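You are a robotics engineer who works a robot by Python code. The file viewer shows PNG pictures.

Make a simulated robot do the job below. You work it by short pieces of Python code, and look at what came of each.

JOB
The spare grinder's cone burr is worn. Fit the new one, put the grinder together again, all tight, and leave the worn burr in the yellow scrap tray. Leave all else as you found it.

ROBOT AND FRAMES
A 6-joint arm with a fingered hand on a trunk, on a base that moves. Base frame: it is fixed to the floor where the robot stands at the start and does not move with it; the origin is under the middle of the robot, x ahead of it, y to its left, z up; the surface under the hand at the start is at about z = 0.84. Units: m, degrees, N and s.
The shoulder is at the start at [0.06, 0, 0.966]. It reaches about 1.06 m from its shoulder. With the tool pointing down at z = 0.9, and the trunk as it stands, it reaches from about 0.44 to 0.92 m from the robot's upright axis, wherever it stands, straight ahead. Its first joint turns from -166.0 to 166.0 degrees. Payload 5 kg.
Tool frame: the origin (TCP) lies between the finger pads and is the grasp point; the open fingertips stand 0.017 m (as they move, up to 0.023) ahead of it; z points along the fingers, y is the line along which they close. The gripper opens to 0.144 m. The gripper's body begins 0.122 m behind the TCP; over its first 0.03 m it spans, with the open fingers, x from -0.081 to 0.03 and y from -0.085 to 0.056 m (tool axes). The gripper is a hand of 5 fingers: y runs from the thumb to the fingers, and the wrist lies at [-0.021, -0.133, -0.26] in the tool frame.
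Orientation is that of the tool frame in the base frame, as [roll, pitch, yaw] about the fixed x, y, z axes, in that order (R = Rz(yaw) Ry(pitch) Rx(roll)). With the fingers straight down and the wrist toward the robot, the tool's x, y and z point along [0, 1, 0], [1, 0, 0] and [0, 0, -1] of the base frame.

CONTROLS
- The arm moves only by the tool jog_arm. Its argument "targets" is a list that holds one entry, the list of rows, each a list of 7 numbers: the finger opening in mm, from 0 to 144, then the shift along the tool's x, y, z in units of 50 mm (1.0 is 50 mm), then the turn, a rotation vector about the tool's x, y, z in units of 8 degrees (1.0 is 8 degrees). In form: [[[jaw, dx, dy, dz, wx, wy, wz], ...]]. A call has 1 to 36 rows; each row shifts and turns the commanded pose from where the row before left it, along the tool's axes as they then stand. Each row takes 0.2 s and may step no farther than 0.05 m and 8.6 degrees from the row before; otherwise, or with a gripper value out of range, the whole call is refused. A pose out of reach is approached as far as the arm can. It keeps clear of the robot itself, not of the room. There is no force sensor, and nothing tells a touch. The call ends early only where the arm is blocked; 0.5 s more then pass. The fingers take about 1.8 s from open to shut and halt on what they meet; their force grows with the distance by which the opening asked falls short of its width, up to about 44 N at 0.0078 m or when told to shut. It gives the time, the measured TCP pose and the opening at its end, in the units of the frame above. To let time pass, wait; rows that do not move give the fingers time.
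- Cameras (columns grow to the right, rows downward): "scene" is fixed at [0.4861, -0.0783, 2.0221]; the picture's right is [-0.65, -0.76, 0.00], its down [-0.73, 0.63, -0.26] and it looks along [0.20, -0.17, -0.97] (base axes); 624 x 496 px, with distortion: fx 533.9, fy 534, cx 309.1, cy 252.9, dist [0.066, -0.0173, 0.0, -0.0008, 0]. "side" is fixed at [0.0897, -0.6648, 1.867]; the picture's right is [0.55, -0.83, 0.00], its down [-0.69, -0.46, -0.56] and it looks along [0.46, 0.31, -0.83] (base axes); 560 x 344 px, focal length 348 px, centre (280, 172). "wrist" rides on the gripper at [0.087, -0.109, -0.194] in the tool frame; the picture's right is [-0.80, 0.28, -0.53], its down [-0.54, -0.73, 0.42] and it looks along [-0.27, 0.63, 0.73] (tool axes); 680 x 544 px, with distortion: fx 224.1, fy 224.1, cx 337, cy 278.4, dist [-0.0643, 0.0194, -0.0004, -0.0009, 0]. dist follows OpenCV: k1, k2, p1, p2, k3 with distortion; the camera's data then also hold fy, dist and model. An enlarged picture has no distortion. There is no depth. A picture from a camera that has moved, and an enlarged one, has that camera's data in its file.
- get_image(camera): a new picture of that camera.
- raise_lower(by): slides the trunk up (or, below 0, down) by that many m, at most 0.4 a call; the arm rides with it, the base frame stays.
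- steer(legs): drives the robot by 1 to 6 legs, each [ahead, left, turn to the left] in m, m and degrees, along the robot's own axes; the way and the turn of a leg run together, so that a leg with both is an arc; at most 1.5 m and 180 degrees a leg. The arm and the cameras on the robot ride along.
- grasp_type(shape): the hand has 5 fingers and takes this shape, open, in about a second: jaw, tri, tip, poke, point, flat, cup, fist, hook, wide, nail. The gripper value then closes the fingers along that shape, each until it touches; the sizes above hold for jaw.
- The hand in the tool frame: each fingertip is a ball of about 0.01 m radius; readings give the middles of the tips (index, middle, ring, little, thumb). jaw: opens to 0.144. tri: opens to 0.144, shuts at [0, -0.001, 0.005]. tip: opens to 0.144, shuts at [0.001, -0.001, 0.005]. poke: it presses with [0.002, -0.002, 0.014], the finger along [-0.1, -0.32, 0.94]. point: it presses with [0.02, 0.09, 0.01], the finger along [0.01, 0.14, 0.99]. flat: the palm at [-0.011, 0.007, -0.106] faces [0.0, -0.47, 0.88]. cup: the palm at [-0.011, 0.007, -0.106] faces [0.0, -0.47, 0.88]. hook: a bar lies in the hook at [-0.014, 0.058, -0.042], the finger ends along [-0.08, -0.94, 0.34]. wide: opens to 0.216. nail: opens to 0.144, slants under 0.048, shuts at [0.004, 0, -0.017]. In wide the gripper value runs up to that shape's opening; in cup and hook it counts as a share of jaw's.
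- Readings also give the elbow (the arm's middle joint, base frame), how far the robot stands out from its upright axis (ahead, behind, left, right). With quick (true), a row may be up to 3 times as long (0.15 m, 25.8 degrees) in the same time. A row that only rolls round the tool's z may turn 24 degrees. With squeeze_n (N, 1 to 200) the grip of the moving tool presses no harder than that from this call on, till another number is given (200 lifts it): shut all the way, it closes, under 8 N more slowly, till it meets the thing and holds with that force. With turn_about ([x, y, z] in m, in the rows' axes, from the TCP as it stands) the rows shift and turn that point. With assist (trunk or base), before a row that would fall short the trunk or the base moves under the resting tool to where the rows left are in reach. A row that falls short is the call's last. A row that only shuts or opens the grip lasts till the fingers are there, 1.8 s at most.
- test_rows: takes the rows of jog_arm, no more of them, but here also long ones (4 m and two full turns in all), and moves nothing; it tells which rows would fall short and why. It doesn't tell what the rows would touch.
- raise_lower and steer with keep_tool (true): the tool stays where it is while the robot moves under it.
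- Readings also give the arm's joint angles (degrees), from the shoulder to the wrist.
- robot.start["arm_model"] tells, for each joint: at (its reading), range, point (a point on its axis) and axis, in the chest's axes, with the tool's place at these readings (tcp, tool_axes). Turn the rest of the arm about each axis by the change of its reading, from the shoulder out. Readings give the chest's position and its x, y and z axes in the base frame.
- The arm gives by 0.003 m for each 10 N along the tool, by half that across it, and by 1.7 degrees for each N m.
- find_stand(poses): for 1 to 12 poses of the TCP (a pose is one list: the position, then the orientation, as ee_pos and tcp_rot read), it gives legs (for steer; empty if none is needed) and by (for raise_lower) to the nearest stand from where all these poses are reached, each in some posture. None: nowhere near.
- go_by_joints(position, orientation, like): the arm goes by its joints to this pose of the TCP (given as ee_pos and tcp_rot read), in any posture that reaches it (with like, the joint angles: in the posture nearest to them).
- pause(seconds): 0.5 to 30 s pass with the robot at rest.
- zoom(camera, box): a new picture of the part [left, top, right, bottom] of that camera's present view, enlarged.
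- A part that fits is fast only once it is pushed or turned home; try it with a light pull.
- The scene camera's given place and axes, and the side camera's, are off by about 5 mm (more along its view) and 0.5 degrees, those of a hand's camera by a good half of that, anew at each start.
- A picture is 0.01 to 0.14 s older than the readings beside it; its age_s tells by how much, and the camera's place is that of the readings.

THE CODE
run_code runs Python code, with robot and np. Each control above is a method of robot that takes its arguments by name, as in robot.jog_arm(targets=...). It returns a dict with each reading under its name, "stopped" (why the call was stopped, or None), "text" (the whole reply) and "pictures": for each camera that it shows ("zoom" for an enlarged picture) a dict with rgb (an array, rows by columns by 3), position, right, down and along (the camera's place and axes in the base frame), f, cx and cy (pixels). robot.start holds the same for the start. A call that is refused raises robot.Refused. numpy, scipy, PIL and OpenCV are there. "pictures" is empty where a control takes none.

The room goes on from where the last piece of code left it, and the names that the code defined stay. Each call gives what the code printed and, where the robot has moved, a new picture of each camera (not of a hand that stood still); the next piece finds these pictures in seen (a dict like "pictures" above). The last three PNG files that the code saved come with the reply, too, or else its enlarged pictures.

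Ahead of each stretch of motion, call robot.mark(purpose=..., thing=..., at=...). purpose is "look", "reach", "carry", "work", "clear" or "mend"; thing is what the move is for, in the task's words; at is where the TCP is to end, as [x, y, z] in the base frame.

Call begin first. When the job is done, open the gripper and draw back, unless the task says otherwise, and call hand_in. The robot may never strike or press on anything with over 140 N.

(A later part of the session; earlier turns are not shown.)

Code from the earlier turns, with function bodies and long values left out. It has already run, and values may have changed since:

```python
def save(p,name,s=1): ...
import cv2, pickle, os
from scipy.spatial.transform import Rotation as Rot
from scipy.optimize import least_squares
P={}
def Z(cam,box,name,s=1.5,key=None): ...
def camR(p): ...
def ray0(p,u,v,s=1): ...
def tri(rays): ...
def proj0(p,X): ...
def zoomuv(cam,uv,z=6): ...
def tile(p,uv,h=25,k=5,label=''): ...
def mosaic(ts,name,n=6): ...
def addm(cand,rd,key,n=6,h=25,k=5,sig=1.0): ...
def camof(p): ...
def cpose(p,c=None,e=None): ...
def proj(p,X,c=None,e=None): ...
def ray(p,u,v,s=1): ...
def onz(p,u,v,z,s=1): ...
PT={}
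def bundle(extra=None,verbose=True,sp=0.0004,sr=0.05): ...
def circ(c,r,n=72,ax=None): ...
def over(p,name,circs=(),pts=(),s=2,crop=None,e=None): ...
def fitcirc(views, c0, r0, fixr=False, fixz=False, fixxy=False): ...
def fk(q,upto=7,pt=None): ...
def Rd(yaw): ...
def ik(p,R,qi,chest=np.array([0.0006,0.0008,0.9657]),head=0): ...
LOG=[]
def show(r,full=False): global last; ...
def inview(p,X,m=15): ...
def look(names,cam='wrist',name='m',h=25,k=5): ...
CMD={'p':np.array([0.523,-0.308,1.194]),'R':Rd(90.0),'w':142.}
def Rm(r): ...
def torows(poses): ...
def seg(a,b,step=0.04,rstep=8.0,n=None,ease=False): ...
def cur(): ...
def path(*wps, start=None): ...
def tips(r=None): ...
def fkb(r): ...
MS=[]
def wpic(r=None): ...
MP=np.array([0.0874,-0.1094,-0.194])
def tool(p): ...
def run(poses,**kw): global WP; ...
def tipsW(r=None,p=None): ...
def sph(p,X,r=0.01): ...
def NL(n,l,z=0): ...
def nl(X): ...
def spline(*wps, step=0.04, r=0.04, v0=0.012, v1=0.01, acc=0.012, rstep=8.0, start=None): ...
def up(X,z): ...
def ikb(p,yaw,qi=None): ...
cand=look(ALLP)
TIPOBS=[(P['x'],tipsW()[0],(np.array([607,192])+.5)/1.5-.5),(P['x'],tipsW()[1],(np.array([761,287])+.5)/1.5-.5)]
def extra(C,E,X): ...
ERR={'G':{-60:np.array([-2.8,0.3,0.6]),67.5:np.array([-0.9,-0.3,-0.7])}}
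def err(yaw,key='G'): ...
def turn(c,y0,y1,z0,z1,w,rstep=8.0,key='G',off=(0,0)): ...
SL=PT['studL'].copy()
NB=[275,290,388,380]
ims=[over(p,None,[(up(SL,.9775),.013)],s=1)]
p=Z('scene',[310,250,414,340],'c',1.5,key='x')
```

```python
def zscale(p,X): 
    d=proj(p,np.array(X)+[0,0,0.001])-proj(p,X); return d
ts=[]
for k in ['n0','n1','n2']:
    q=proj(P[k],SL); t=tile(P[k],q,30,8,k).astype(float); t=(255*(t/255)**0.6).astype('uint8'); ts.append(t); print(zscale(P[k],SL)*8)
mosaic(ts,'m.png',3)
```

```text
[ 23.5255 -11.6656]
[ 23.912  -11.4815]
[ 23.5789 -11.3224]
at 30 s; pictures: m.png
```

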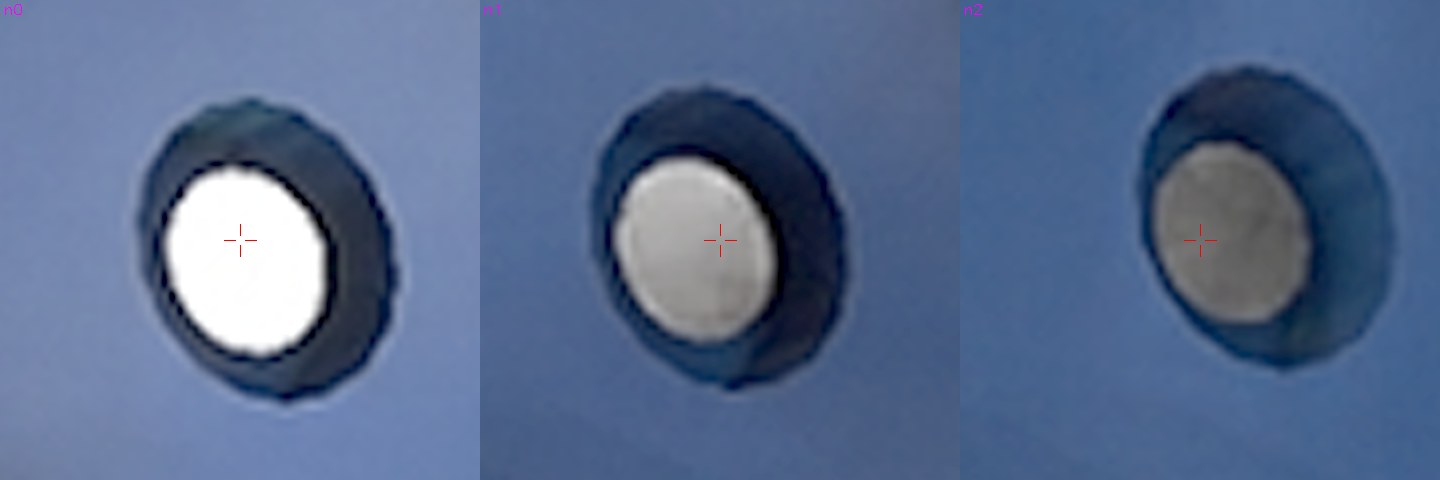

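```python
ERR['G']={-60:np.array([-2.6,0.4,1.2]),0:np.array([-1.2,0.2,0.4]),67.5:np.array([-0.9,-0.3,-0.3]),160:np.array([-0.9,0.6,-0.3])}
def yawof(R=None):
    R=CMD['R'] if R is None else R; return np.degrees(np.arctan2(R[1,0],R[0,0]))
def rollto(y1,w,rstep=20):
    y0=yawof(); n=int(np.ceil(abs(y1-y0)/rstep-1e-6)); p=CMD['p'].copy()
    return [(p,Rd(y0+(y1-y0)*t),w) for t in np.arange(1,n+1)/n]
def holetile(X,label=''):
    p=Z('wrist',NB,None,key='x'); t=tile(p,proj(p,X),30,8,label).astype(float); return (255*(t/255)**0.6).astype('uint8'),p
def back(c,y,z,w=38):
    ps=path(dict(w=w,n=1))+rollto(y,w)+[(up(c,z)-err(y),Rd(y),w)]
    return run(ps)
robot.mark(purpose='work',thing='left blue nut (unscrew)',at=list(up(SL,0.982)))
r=back(SL,-60,0.980)
t1,p=holetile(SL,'before'); over(p,'a',[(up(SL,.978),.013)],s=1)
r=run(path(dict(w=0,n=1))+turn(SL,-60,160,0.980,0.983,0,8.5),squeeze_n=20)
t2,p=holetile(SL,'after'); mosaic([t1,t2],'m.png',2); over(p,'b',[(up(SL,.9785),.013)],s=1)
```

```text
t 35.3 pos [0.6283, -0.2722, 0.9856] rot [-179.4, -6.1, -17.4] w 0.0375 stop stopped in row 12: the arm was blocked; the commanded pose is now the measured one
   ee err [ 35.3 -13.2   6.8] cam err [ 33.  -11.9   5.8] deg [-3.41 -5.18 42.58] q [19.5, 5.7, 0.0, 99.4, -63.2, 85.1, 76.9] chest 0.9663
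time_s: 35.3
ee_pos: [0.6283, -0.2722, 0.9856]
tcp_rot: [-179.4, -6.1, -17.4]
grip_width: 0.0375
shape: tri
fingertips: [[0.0125, 0.0289, 0.0053], [-0.0156, 0.0215, 0.002], [-0.0352, -0.0099, -0.0771], [-0.0513, -0.0122, -0.0881], [-0.0001, -0.0296, 0.0041]]
joint angles: [19.5, 5.7, 0.0, 99.4, -63.2, 85.1, 76.9]
elbow: [0.2314, 0.0038, 1.3146]
joints allow a turn about the tool's z of: [80.0, -70.0]
trunk travel left (down, up): [-0.375, 0.215]
robot x, y, heading: [0.1025, 0.0309, 0.1]
stands out: [0.642, 0.319, 0.319, 0.376]
chest position: [0.1054, 0.0275, 0.9663]
chest axes: [[1.0, 0.001, -0.0032], [-0.001, 1.0, 0.0025], [0.0032, -0.0025, 1.0]]
stopped in row 12: the arm was blocked; the commanded pose is now the measured one
tips [[12.5, 28.9, 5.3], [-15.6, 21.5, 2.0], [-0.1, -29.6, 4.1]]
t 41.6 pos [0.6197, -0.2643, 0.9908] rot [-179.5, 4.4, 172.9] w 0.0003 stop None
   ee err [28.4 -5.1  7.5] cam err [30.9 -5.3  5.5] deg [-1.47 -4.08 12.93] q [43.9, 28.0, 0.0, 68.4, -14.2, 128.3, -172.4] chest 0.9653
tips [[11.7, 6.6, 6.5], [-12.9, 6.3, 4.4], [-0.3, -4.3, 2.4]]
at 42 s; pictures: scene, wrist, side, a.png, m.png, b.png
```

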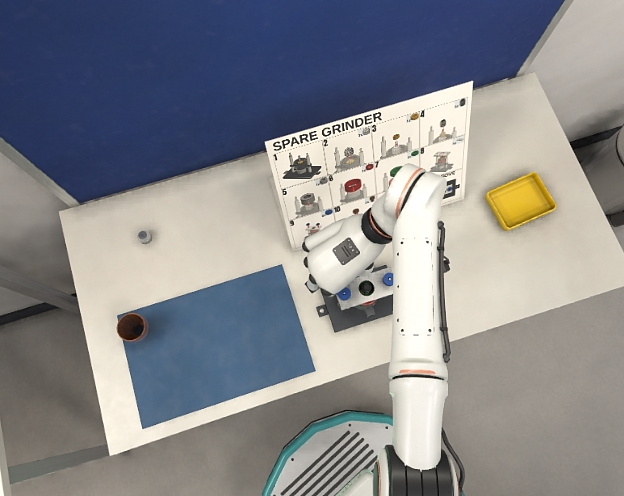

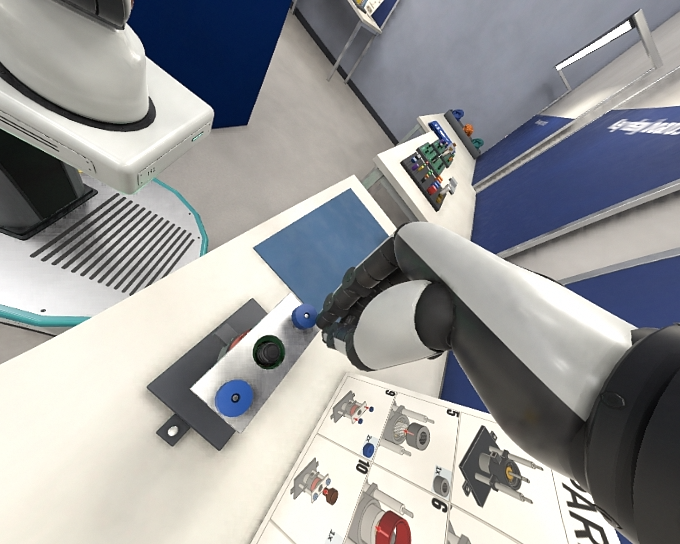

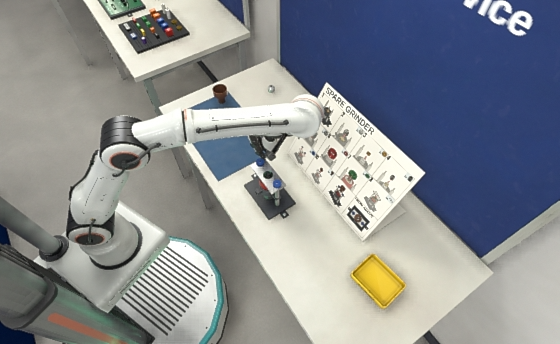

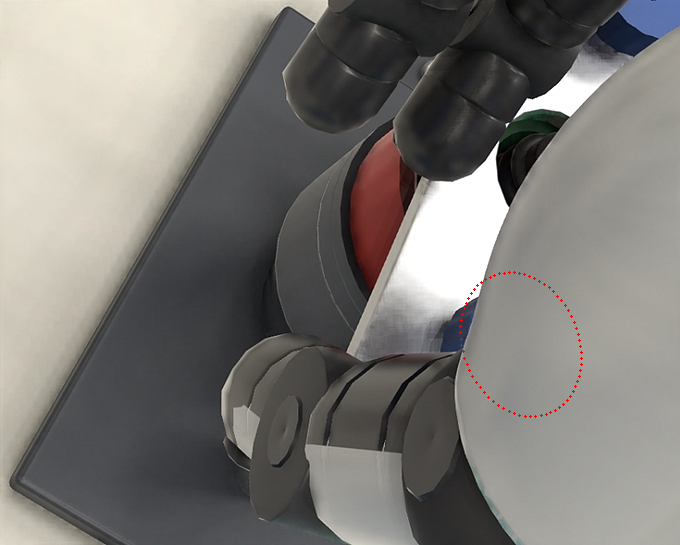

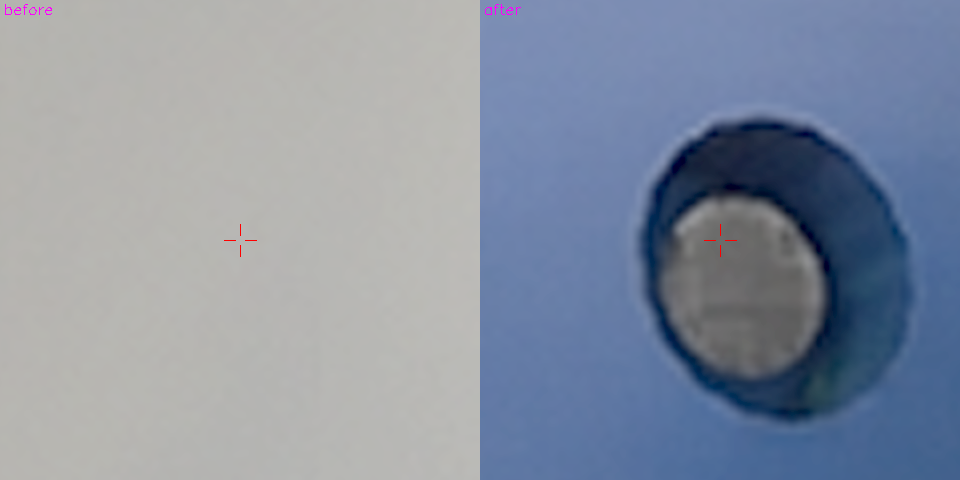

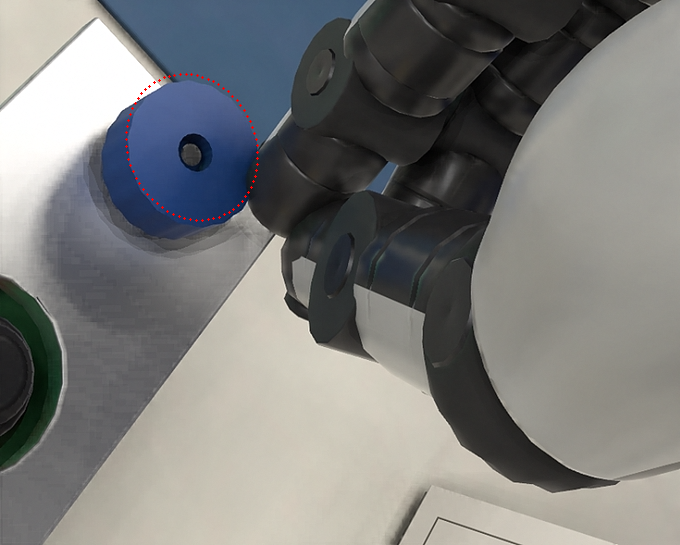

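```python
print(last['text'])
p=Z('scene',[310,250,414,340],'a',1.5,key='x')
p=Z('side',[222,150,315,210],'b',2,key='x')
p=Z('wrist',[200,290,340,420],'c',1.5,key='x')
```

```text
time_s: 41.6
ee_pos: [0.6197, -0.2643, 0.9908]
tcp_rot: [-179.5, 4.4, 172.9]
grip_width: 0.0003
shape: tri
fingertips: [[0.0117, 0.0066, 0.0065], [-0.0129, 0.0063, 0.0044], [-0.0349, -0.0057, -0.0928], [-0.0531, -0.0082, -0.1002], [-0.0003, -0.0043, 0.0024]]
joint angles: [43.9, 28.0, 0.0, 68.4, -14.2, 128.3, -172.4]
elbow: [0.3049, -0.1054, 1.2598]
out of reach, approached as far as the arm can: row 25 (row 25: joint 6 at its end (1 is at the shoulder); short by 0.001 m and 8.0 degrees)
joints allow a turn about the tool's z of: [110.0, 0.0]
trunk travel left (down, up): [-0.375, 0.215]
robot x, y, heading: [0.1025, 0.0311, 0.1]
stands out: [0.601, 0.319, 0.319, 0.492]
chest position: [0.1041, 0.0295, 0.9653]
chest axes: [[1.0, 0.0012, -0.0011], [-0.0012, 1.0, 0.0005], [0.0011, -0.0005, 1.0]]
at 42 s; pictures: a.png, b.png, c.png
```

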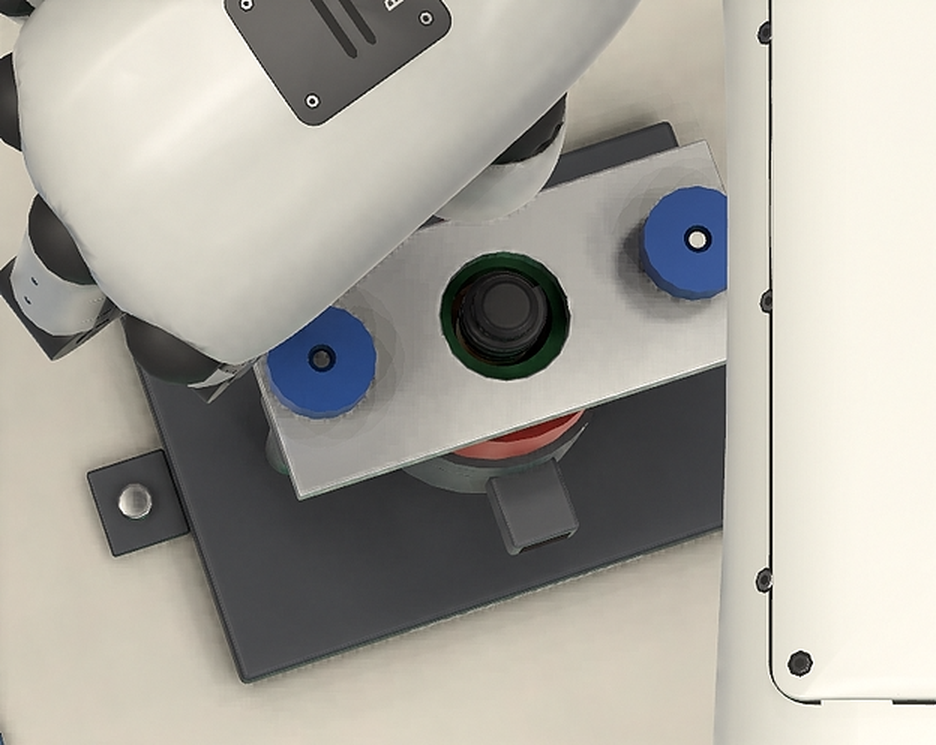

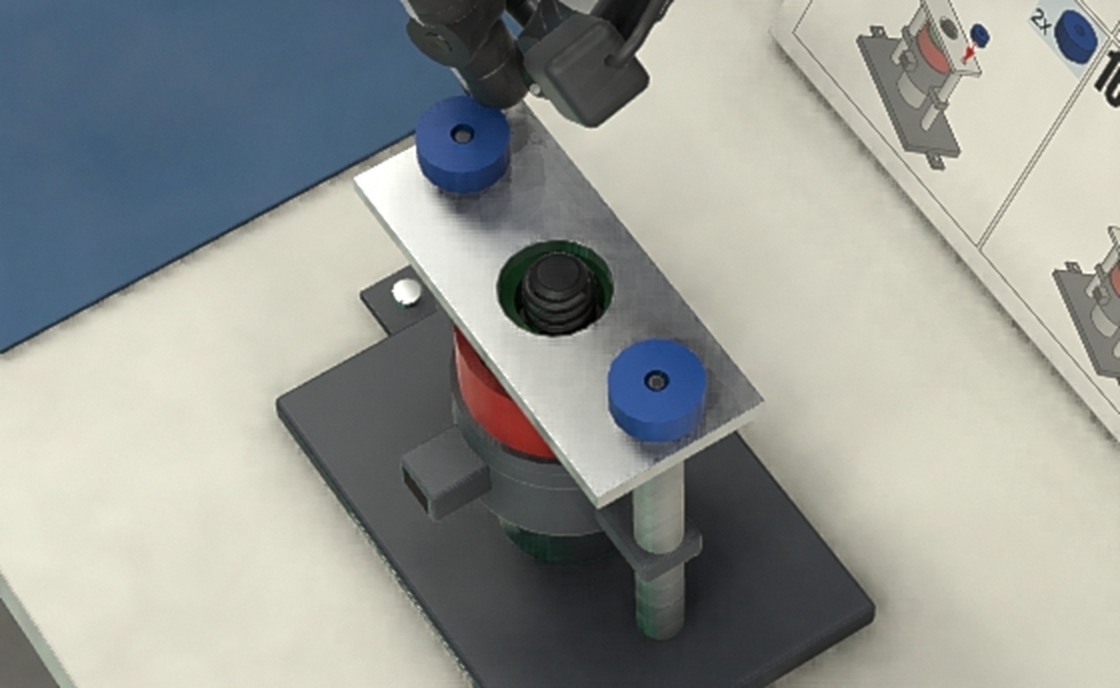

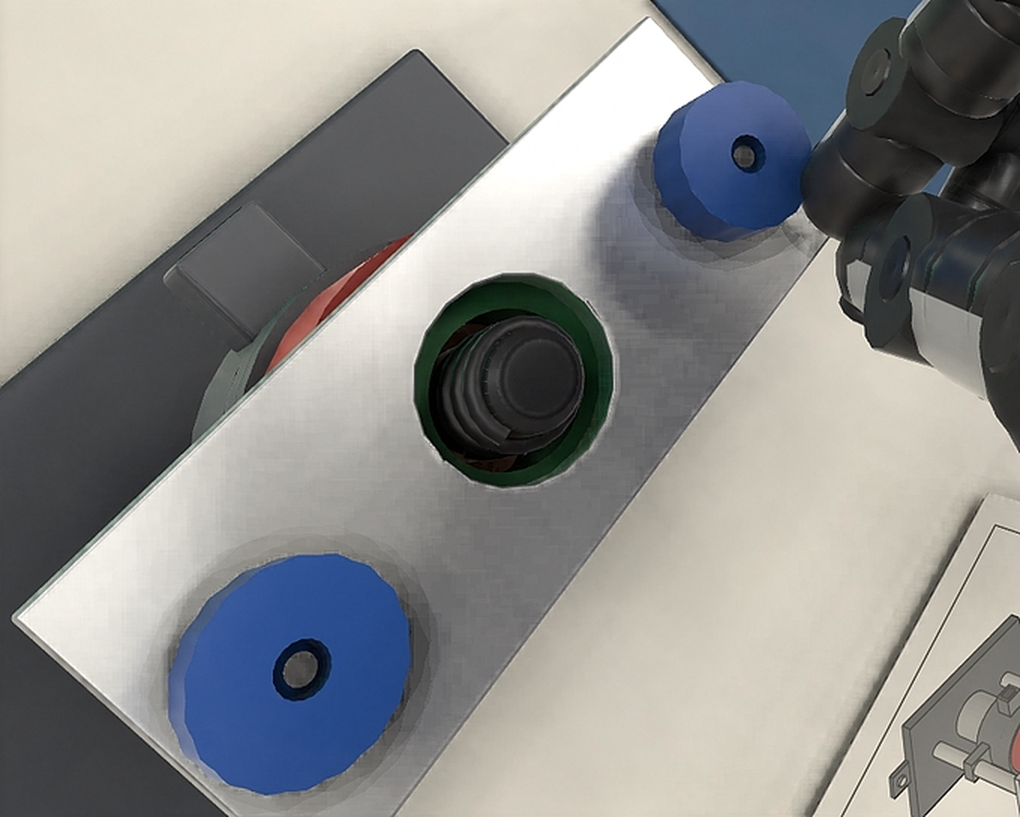

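```python
class Stop(Exception): pass
def sync(r=None):
    r=r or last; tp,tR=tool(wpic()); CMD['p']=(tp+np.array(r['ee_pos']))/2; CMD['R']=Rot.from_matrix([tR,Rm(r)]).mean().as_matrix()
def run(poses,quiet=False,**kw):
    global WP
    for i in range(0,len(poses),36):
        ch=poses[i:i+36]; r=robot.jog_arm(targets=[torows(ch)],**kw)
        CMD['p'],CMD['R'],CMD['w']=ch[-1][0].copy(),ch[-1][1].copy(),ch[-1][2]
        show(r); WP=wpic(r); tp,tR=tool(WP); MS.append((Rm(r).T@(WP['position']-r['ee_pos']),Rm(r).T@camR(WP)))
        LOG[-1].update(tp=tp,tR=tR,cp=CMD['p'].copy(),cR=CMD['R'].copy())
        print('   ee err',((np.array(r['ee_pos'])-CMD['p'])*1000).round(1),'cam err',((tp-CMD['p'])*1000).round(1),'deg',np.degrees(Rot.from_matrix(tR@CMD['R'].T).as_rotvec()).round(2),'q',r['joint angles'],'chest',r['chest position'])
        if r['stopped'] or 'out of reach' in r['text'] or 'short' in r['text']:
            print(r['text']); sync(r); raise Stop()
    if not quiet: tips(r)
    return r
robot.mark(purpose='mend',thing='left blue nut (get back over it)',at=list(up(SL,1.005)))
sync()
p0,R0,_=cur()
r=run([(p0+[0,0,0.010],R0@Rot.from_euler('z',8.3,degrees=True).as_matrix(),20),(p0+[0,0,0.022],R0@Rot.from_euler('z',16.6,degrees=True).as_matrix(),38)])
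print(last['text'])
```

```text
t 43.1 pos [0.6193, -0.2653, 1.0104] rot [179.6, 4.0, 156.7] w 0.0393 stop None
   ee err [-1.7 -0.9 -1.4] cam err [ 0.   0.  -2.1] deg [-0.15  0.33  0.39] q [46.1, 22.5, 0.0, 73.9, -3.6, 117.2, -153.7] chest [0.1038, 0.0293, 0.9653]
tips [[11.8, 29.2, 5.1], [-13.1, 29.2, 5.5], [-0.5, -30.1, 4.8]]
time_s: 43.1
ee_pos: [0.6193, -0.2653, 1.0104]
tcp_rot: [179.6, 4.0, 156.7]
grip_width: 0.0393
shape: tri
fingertips: [[0.0118, 0.0292, 0.0051], [-0.0131, 0.0292, 0.0055], [-0.0354, -0.0109, -0.0782], [-0.0518, -0.011, -0.0881], [-0.0005, -0.0301, 0.0048]]
joint angles: [46.1, 22.5, 0.0, 73.9, -3.6, 117.2, -153.7]
elbow: [0.2838, -0.0942, 1.278]
joints allow a turn about the tool's z of: [240.0, -10.0]
trunk travel left (down, up): [-0.375, 0.215]
robot x, y, heading: [0.1025, 0.031, 0.1]
stands out: [0.603, 0.319, 0.319, 0.486]
chest position: [0.1038, 0.0293, 0.9653]
chest axes: [[1.0, 0.0012, -0.0008], [-0.0012, 1.0, 0.0006], [0.0008, -0.0006, 1.0]]
at 43 s; pictures: scene, wrist, side
```

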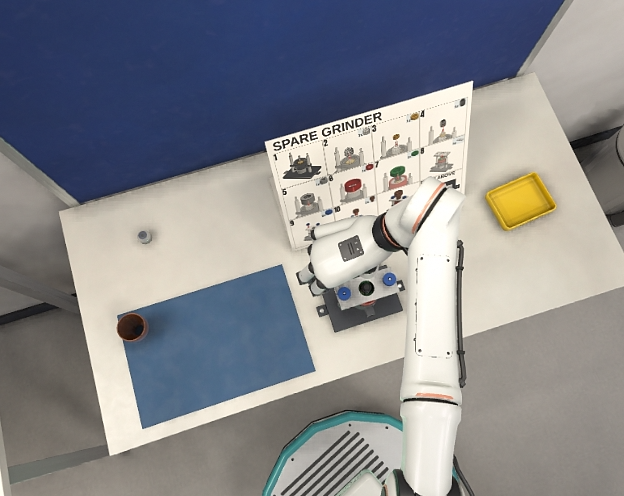

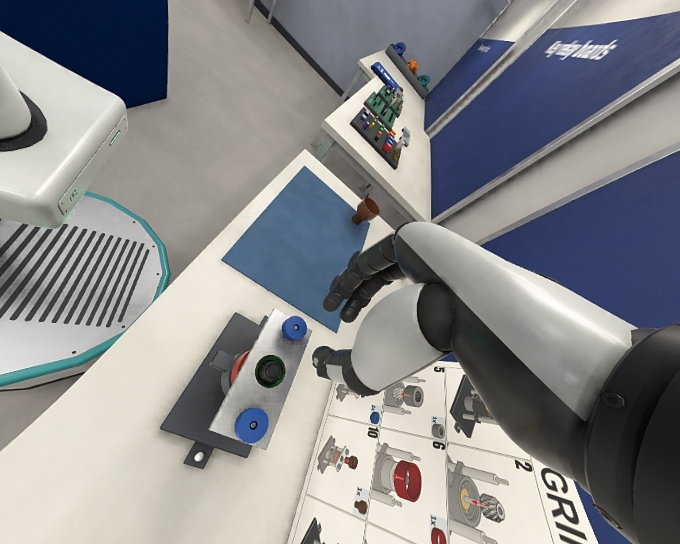

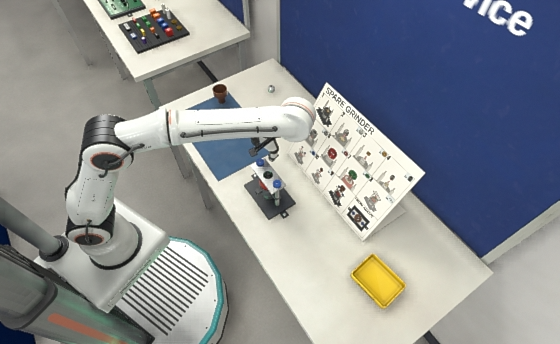

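```python
def nudge(gp=0.5,gr=0.7,e0=np.zeros(3)):
    r=last; tp,tR=tool(WP); mp=(tp+np.array(r['ee_pos']))/2; mR=Rot.from_matrix([tR,Rm(r)]).mean().as_matrix()
    CMD['p']=CMD['p']+gp*(mp-e0-CMD['p']); CMD['R']=Rot.from_rotvec(gr*Rot.from_matrix(mR@CMD['R'].T).as_rotvec()).as_matrix()@CMD['R']
nudge(1,0.9,err(157))
r=run(path(dict(p=up(SL,1.008)-err(60),yaw=60,w=40,rstep=8.4),dict(p=up(SL,1.0)-err(-60),yaw=-60,rstep=8.4)))
cand=look(['studL','studR','boltL','boltR','mBR','mFR'])
```

```text
t 49.0 pos [0.5921, -0.2578, 0.9991] rot [179.6, -0.3, -60.1] w 0.0407 stop None
   ee err [-0.9  1.2  0.3] cam err [-1.5  2.2 -1.5] deg [-0.41  0.29 -0.17] q [20.7, 20.2, 0.0, 78.7, -77.5, 132.2, 79.6] chest [0.1039, 0.0297, 0.9653]
tips [[12.0, 30.4, 5.8], [-12.9, 29.9, 5.1], [0.0, -30.9, 3.7]]
at 49 s; pictures: scene, wrist, side, m.png
```

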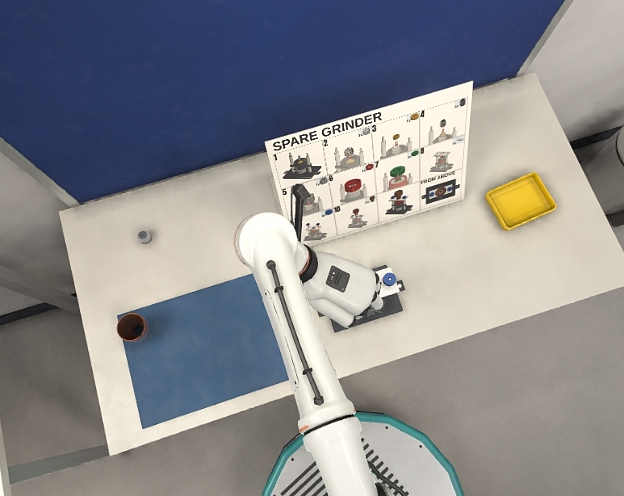

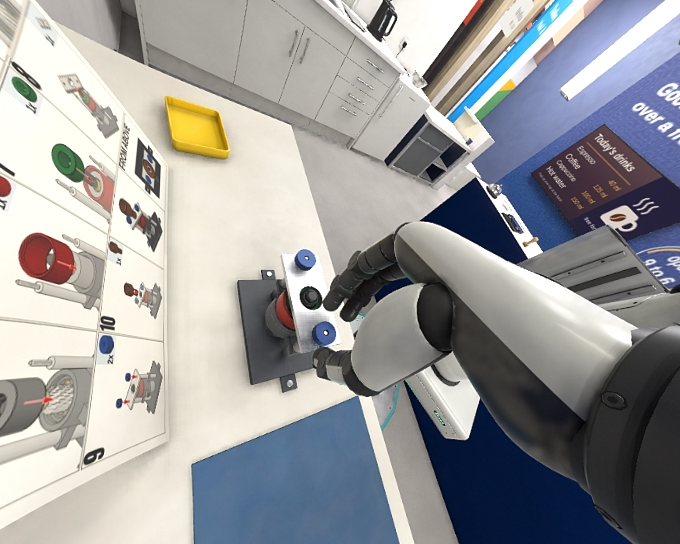

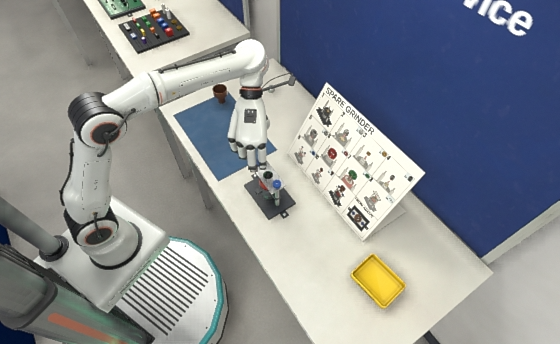

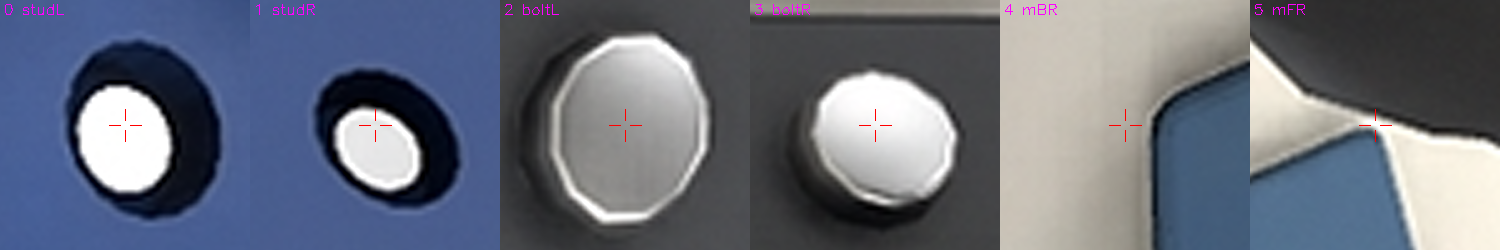

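```python
def pnp(cand,rd,n=6,h=25,k=5,sp=0.0008,sr=0.08,verbose=True):
    ob=[]
    for i,(c,r_) in enumerate(zip(cand,rd)):
        if r_ is None: continue
        off=(np.array(r_)-[(i%n)*2*h*k+h*k,(i//n)*2*h*k+h*k])/k; ob.append((c[0],c[2],c[3]+off))
    return pnp2(ob,sp,sr,verbose)
def pnp2(ob,sp=0.0008,sr=0.08,verbose=True):
    f=lambda e: np.r_[np.concatenate([proj(p,PT[n],e=e)-uv for n,p,uv in ob])/0.8,e/np.r_[[sp]*3,[np.radians(sr)]*3]]
    s=least_squares(f,np.zeros(6),x_scale=1e-3,loss='soft_l1'); e=s.x; p=ob[0][1]
    tp,tR=tool(p); o=cpose(p)[0]; dR=Rot.from_rotvec(e[3:]).as_matrix(); tp2=o+e[:3]+dR@(tp-o)
    if verbose: print('pnp res',np.abs(s.fun[:-6]).max().round(2),'e',(e[:3]*1000).round(2),np.degrees(e[3:]).round(2),'tool',tp2,'err',((tp2-CMD['p'])*1000).round(2),np.degrees(Rot.from_matrix(dR@tR@CMD['R'].T).as_rotvec()).round(2))
    return e,tp2,dR@tR
e,tp,tR=pnp(cand,[(124,139),(378,148),(630,129),(884,138),(1153,105),(1376,125)])
CMD['p']=tp-err(-60); CMD['R']=Rot.from_rotvec(np.radians([-.1,-.05,-.05])).as_matrix()@tR
robot.mark(purpose='work',thing='left blue nut (unscrew)',at=list(up(SL,0.983)))
r=run(path(dict(p=up(SL,0.980)-err(-60),yaw=-60,w=38,step=0.008)))
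t1,p=holetile(SL,'before'); over(p,'a',[(up(SL,.978),.013)],s=1)
r=run(path(dict(w=0,n=1))+turn(SL,-60,156,0.980,0.983,0,8.4),squeeze_n=20)
t2,p=holetile(SL,'after'); mosaic([t1,t2],'m.png',2); over(p,'b',[(up(SL,.9785),.013)],s=1)
```

```text
pnp res 0.75 e [ 0.38 -0.42  1.7 ] [-0.01 -0.07  0.02] tool [ 0.5922 -0.2573  0.9989] err [-0.86  1.72  0.06] [-0.42  0.21 -0.15]
t 50.1 pos [0.5893, -0.2598, 0.9805] rot [-179.8, -0.1, -60.0] w 0.0367 stop None
   ee err [-3.7 -0.8  1.7] cam err [-2.8 -0.4  2.1] deg [-0.04 -0.02  0.04] q [21.2, 20.1, 0.0, 81.3, -74.3, 128.0, 83.0] chest [0.1038, 0.0298, 0.9653]
tips [[11.9, 28.0, 4.1], [-13.1, 28.3, 5.6], [-0.4, -30.0, 3.7]]
t 56.8 pos [0.591, -0.2588, 0.9823] rot [179.5, 0.4, 156.2] w 0.0138 stop None
   ee err [-0.3  0.4 -1. ] cam err [-0.8  0.5 -2.3] deg [ 0.29 -0.52  0.13] q [47.3, 20.9, 0.0, 80.1, -4.5, 116.3, -154.4] chest [0.1041, 0.0295, 0.9653]
tips [[13.8, 13.4, 6.1], [-12.6, 14.5, 6.3], [-0.4, -19.5, 3.9]]
at 57 s; pictures: scene, wrist, side, a.png, m.png, b.png
```

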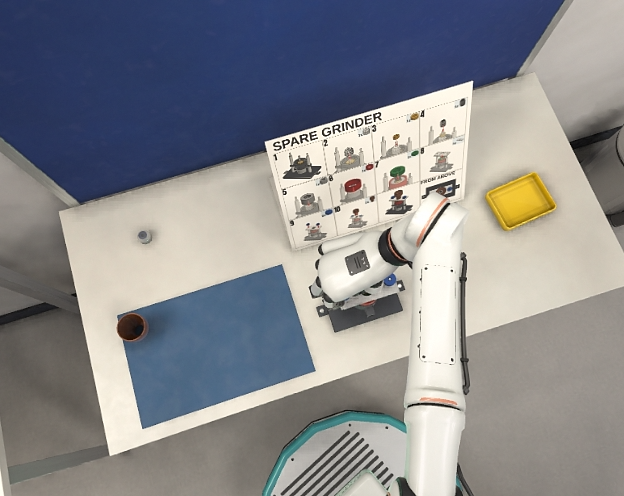

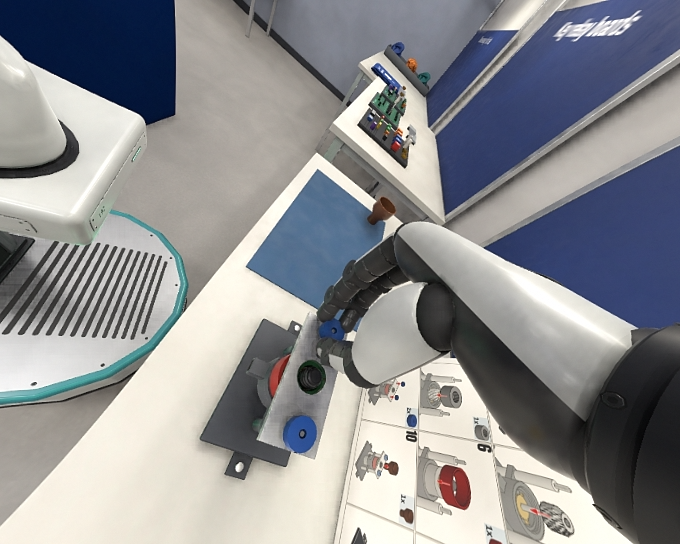

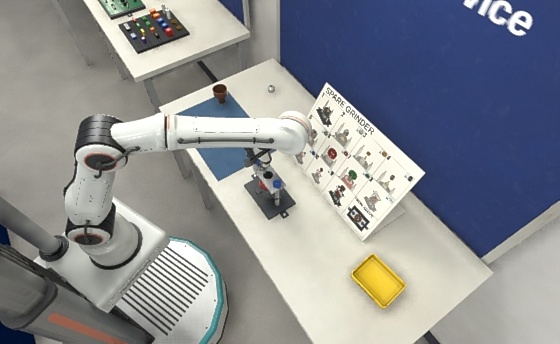

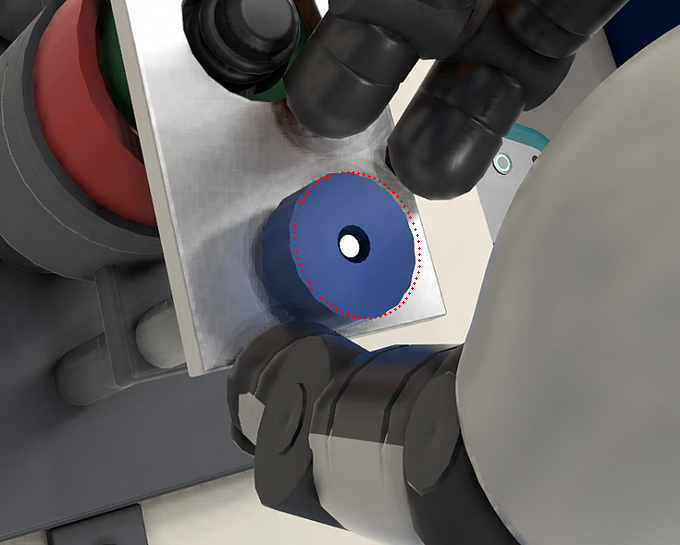

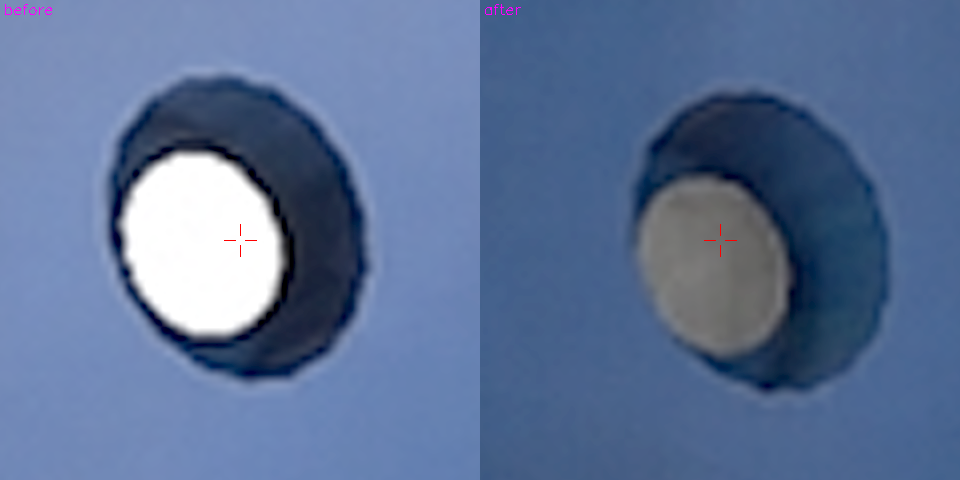

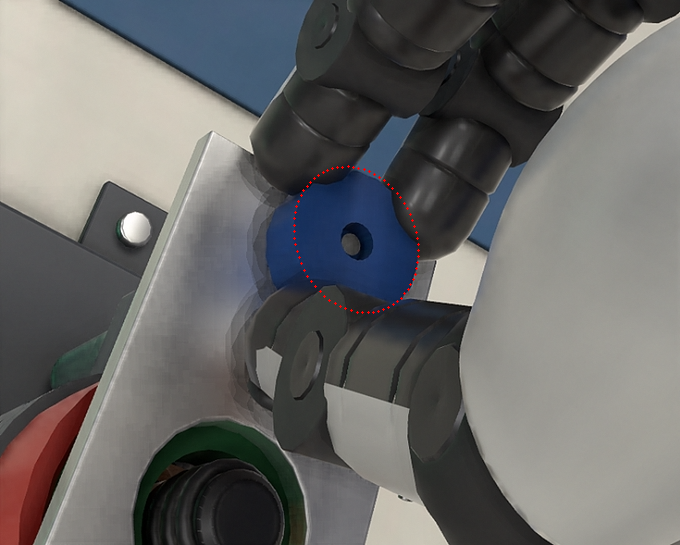

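```python
def stroke(c,ya,yb,z0,z1,sq=20,wopen=42,label=''):
    y=yawof(); zc=CMD['p'][2]+err(y)[2]
    run(path(dict(w=wopen,n=1))+turn(c,y,ya,min(zc,z0+0.002),z0,wopen,8.4),quiet=True)
    r=run(path(dict(w=0,n=1))+turn(c,ya,yb,z0,z1,0,8.4),squeeze_n=sq)
    return holetile(c,label)
t,p=stroke(SL,-62,160,0.9795,0.982,label='3')
mosaic([t,cv2.resize(over(p,None,[(up(SL,.979),.013)],s=1),(600,480))[:,60:540]],'m.png',2)
```

```text
t 63.6 pos [0.5901, -0.2621, 0.9819] rot [-180.0, -0.2, -61.9] w 0.0404 stop None
   ee err [-2.9 -3.1  3.6] cam err [-2.7 -1.5  2.5] deg [-0.23 -0.03  0.04] q [21.4, 20.9, 0.0, 80.1, -74.8, 129.5, 83.4] chest [0.104, 0.0296, 0.9653]
t 70.7 pos [0.5893, -0.2582, 0.9839] rot [179.3, 0.0, 159.9] w 0.012 stop None
   ee err [-2.   1.   1.6] cam err [-2.   1.9 -0.6] deg [ 0.56 -0.27 -0.17] q [46.8, 22.2, 0.0, 78.3, -7.4, 119.8, -158.5] chest [0.1038, 0.0296, 0.9653]
tips [[12.7, 12.4, 5.9], [-11.7, 16.0, 6.3], [-0.6, -20.6, 3.9]]
at 71 s; pictures: scene, wrist, side, m.png
```

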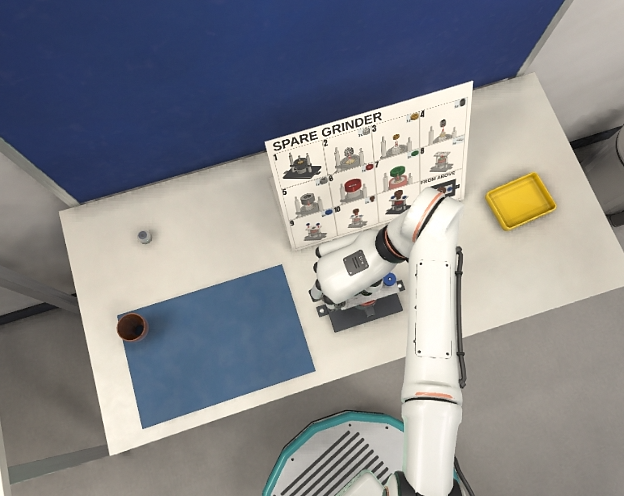

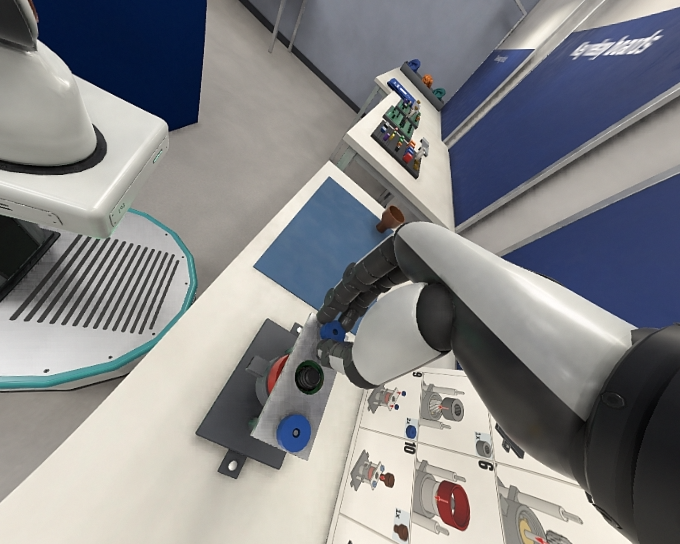

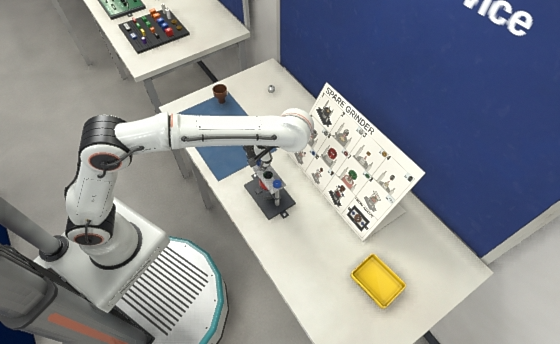

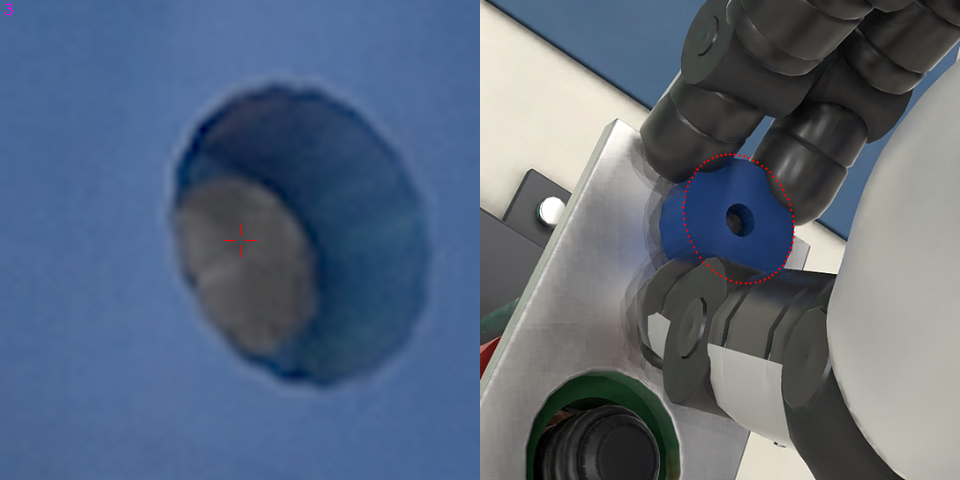

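```python
r=run(path(dict(p=CMD['p']+[0,0,0.003],step=0.0015)))
t,p=holetile(SL,'pull')
mosaic([t,cv2.resize(over(p,None,[(up(SL,.979),.013)],s=1),(600,480))[:,60:540]],'m.png',2)
```

```text
t 71.3 pos [0.5884, -0.2578, 0.9832] rot [179.5, -0.2, 159.8] w 0.012 stop None
   ee err [-2.9  1.4 -2.1] cam err [-2.1  1.4 -2. ] deg [ 0.7  -0.16 -0.21] q [46.8, 22.3, 0.0, 78.1, -7.7, 120.3, -158.4] chest [0.1041, 0.0296, 0.9651]
tips [[12.7, 12.4, 5.9], [-11.7, 16.0, 6.3], [-0.6, -20.6, 3.9]]
at 71 s; pictures: scene, wrist, side, m.png
```

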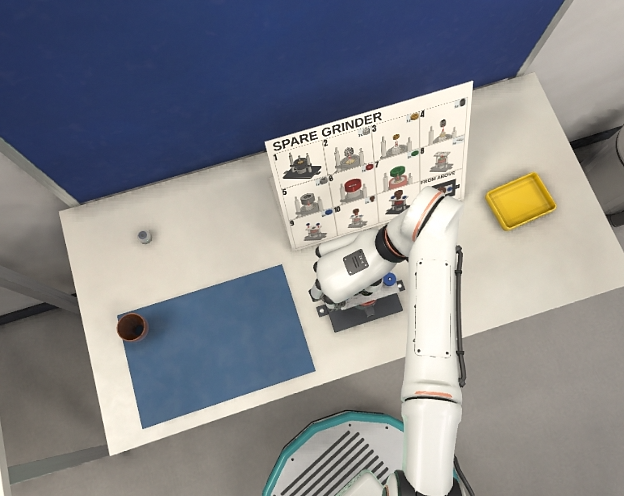

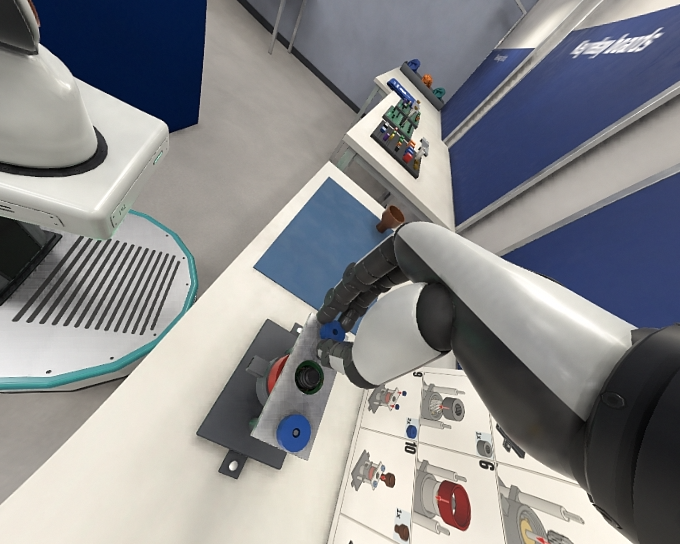

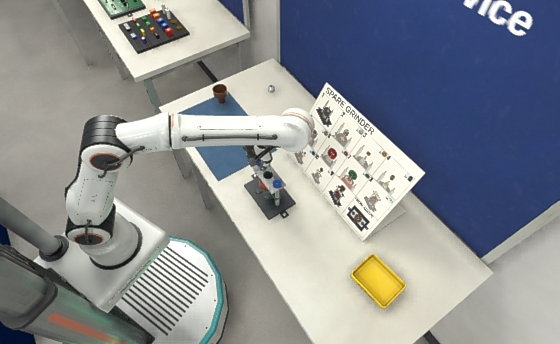

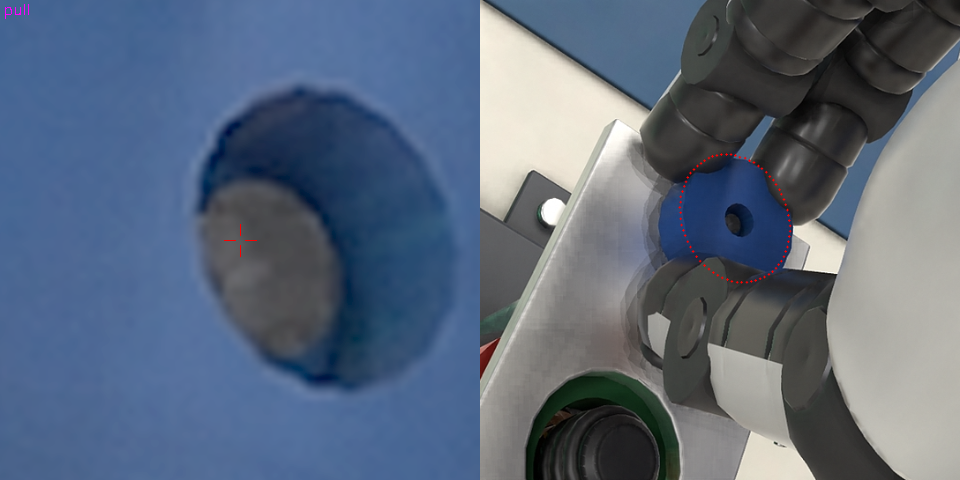

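```python
def rep(t,p,c,z): mosaic([t,cv2.resize(over(p,None,[(up(c,z),.013)],s=1),(600,480))[:,60:540]],'m.png',2)
t,p=stroke(SL,-62,160,0.9828,0.9865,label='4'); rep(t,p,SL,.9797)
```

```text
t 78.6 pos [0.5903, -0.2604, 0.9826] rot [-179.6, 0.2, -62.1] w 0.0424 stop None
   ee err [-2.7 -1.4  1. ] cam err [-2.7  0.6  0. ] deg [ 0.31 -0.17 -0.13] q [21.5, 20.9, 0.0, 80.0, -74.6, 129.9, 83.1] chest [0.1039, 0.0296, 0.9653]
t 85.4 pos [0.5895, -0.2597, 0.9834] rot [179.3, 0.3, 160.2] w 0.0149 stop None
   ee err [-1.8 -0.5 -3.4] cam err [-0.3  0.8 -3.5] deg [ 0.51 -0.6   0.14] q [46.9, 22.3, 0.0, 78.0, -7.6, 120.2, -159.1] chest [0.1043, 0.0293, 0.9652]
tips [[12.6, 14.6, 6.4], [-12.1, 17.0, 6.0], [-0.4, -20.2, 3.5]]
at 85 s; pictures: scene, wrist, side, m.png
```

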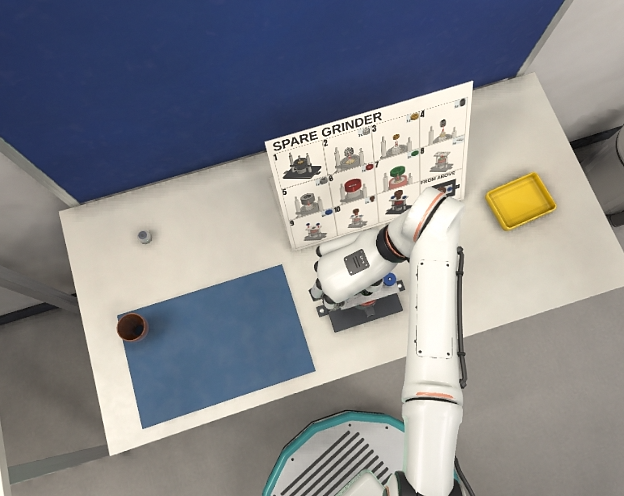

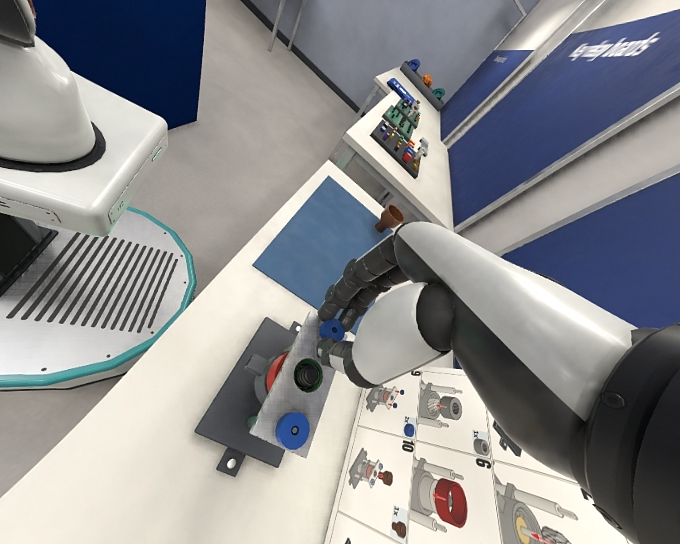

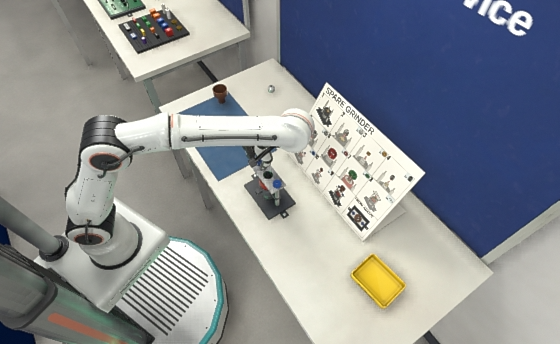

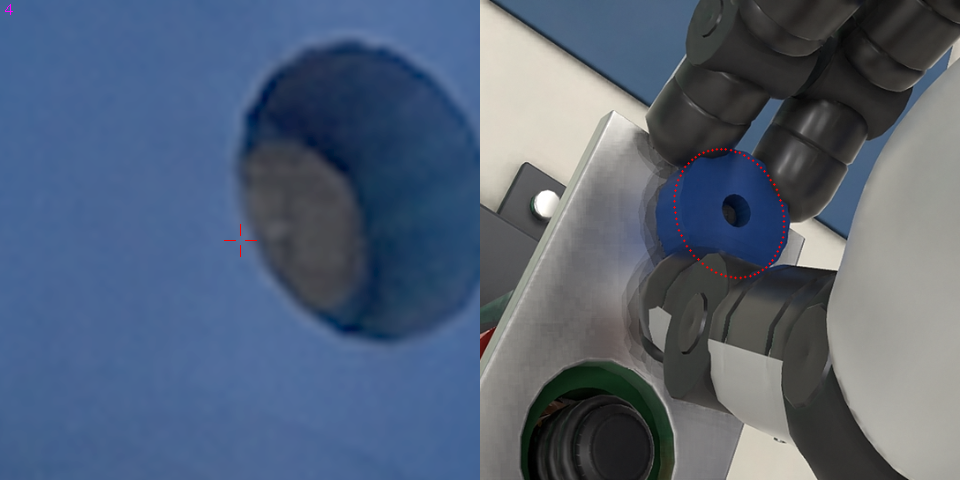

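```python
r=run([(up(SL,0.9838)-err(160),Rd(160),0),(up(SL,0.9838)-err(160),Rd(160),42)])
t,p=holetile(SL,'open'); rep(t,p,SL,.980); save(p,'a.png',2)
p=Z('side',[240,150,295,185],'b',2,key='x')
```

```text
t 87.3 pos [0.589, -0.2598, 0.9836] rot [179.9, 0.0, 160.2] w 0.0408 stop None
   ee err [-2.3 -0.6 -0.5] cam err [-1.7 -0.4 -1.4] deg [ 0.12 -0.17  0.25] q [46.7, 22.4, 0.0, 77.8, -8.1, 120.1, -158.7] chest [0.1037, 0.0295, 0.9653]
tips [[12.4, 30.7, 5.3], [-12.6, 31.0, 6.0], [-0.2, -31.5, 3.6]]
at 87 s; pictures: scene, wrist, side, m.png, a.png, b.png
```

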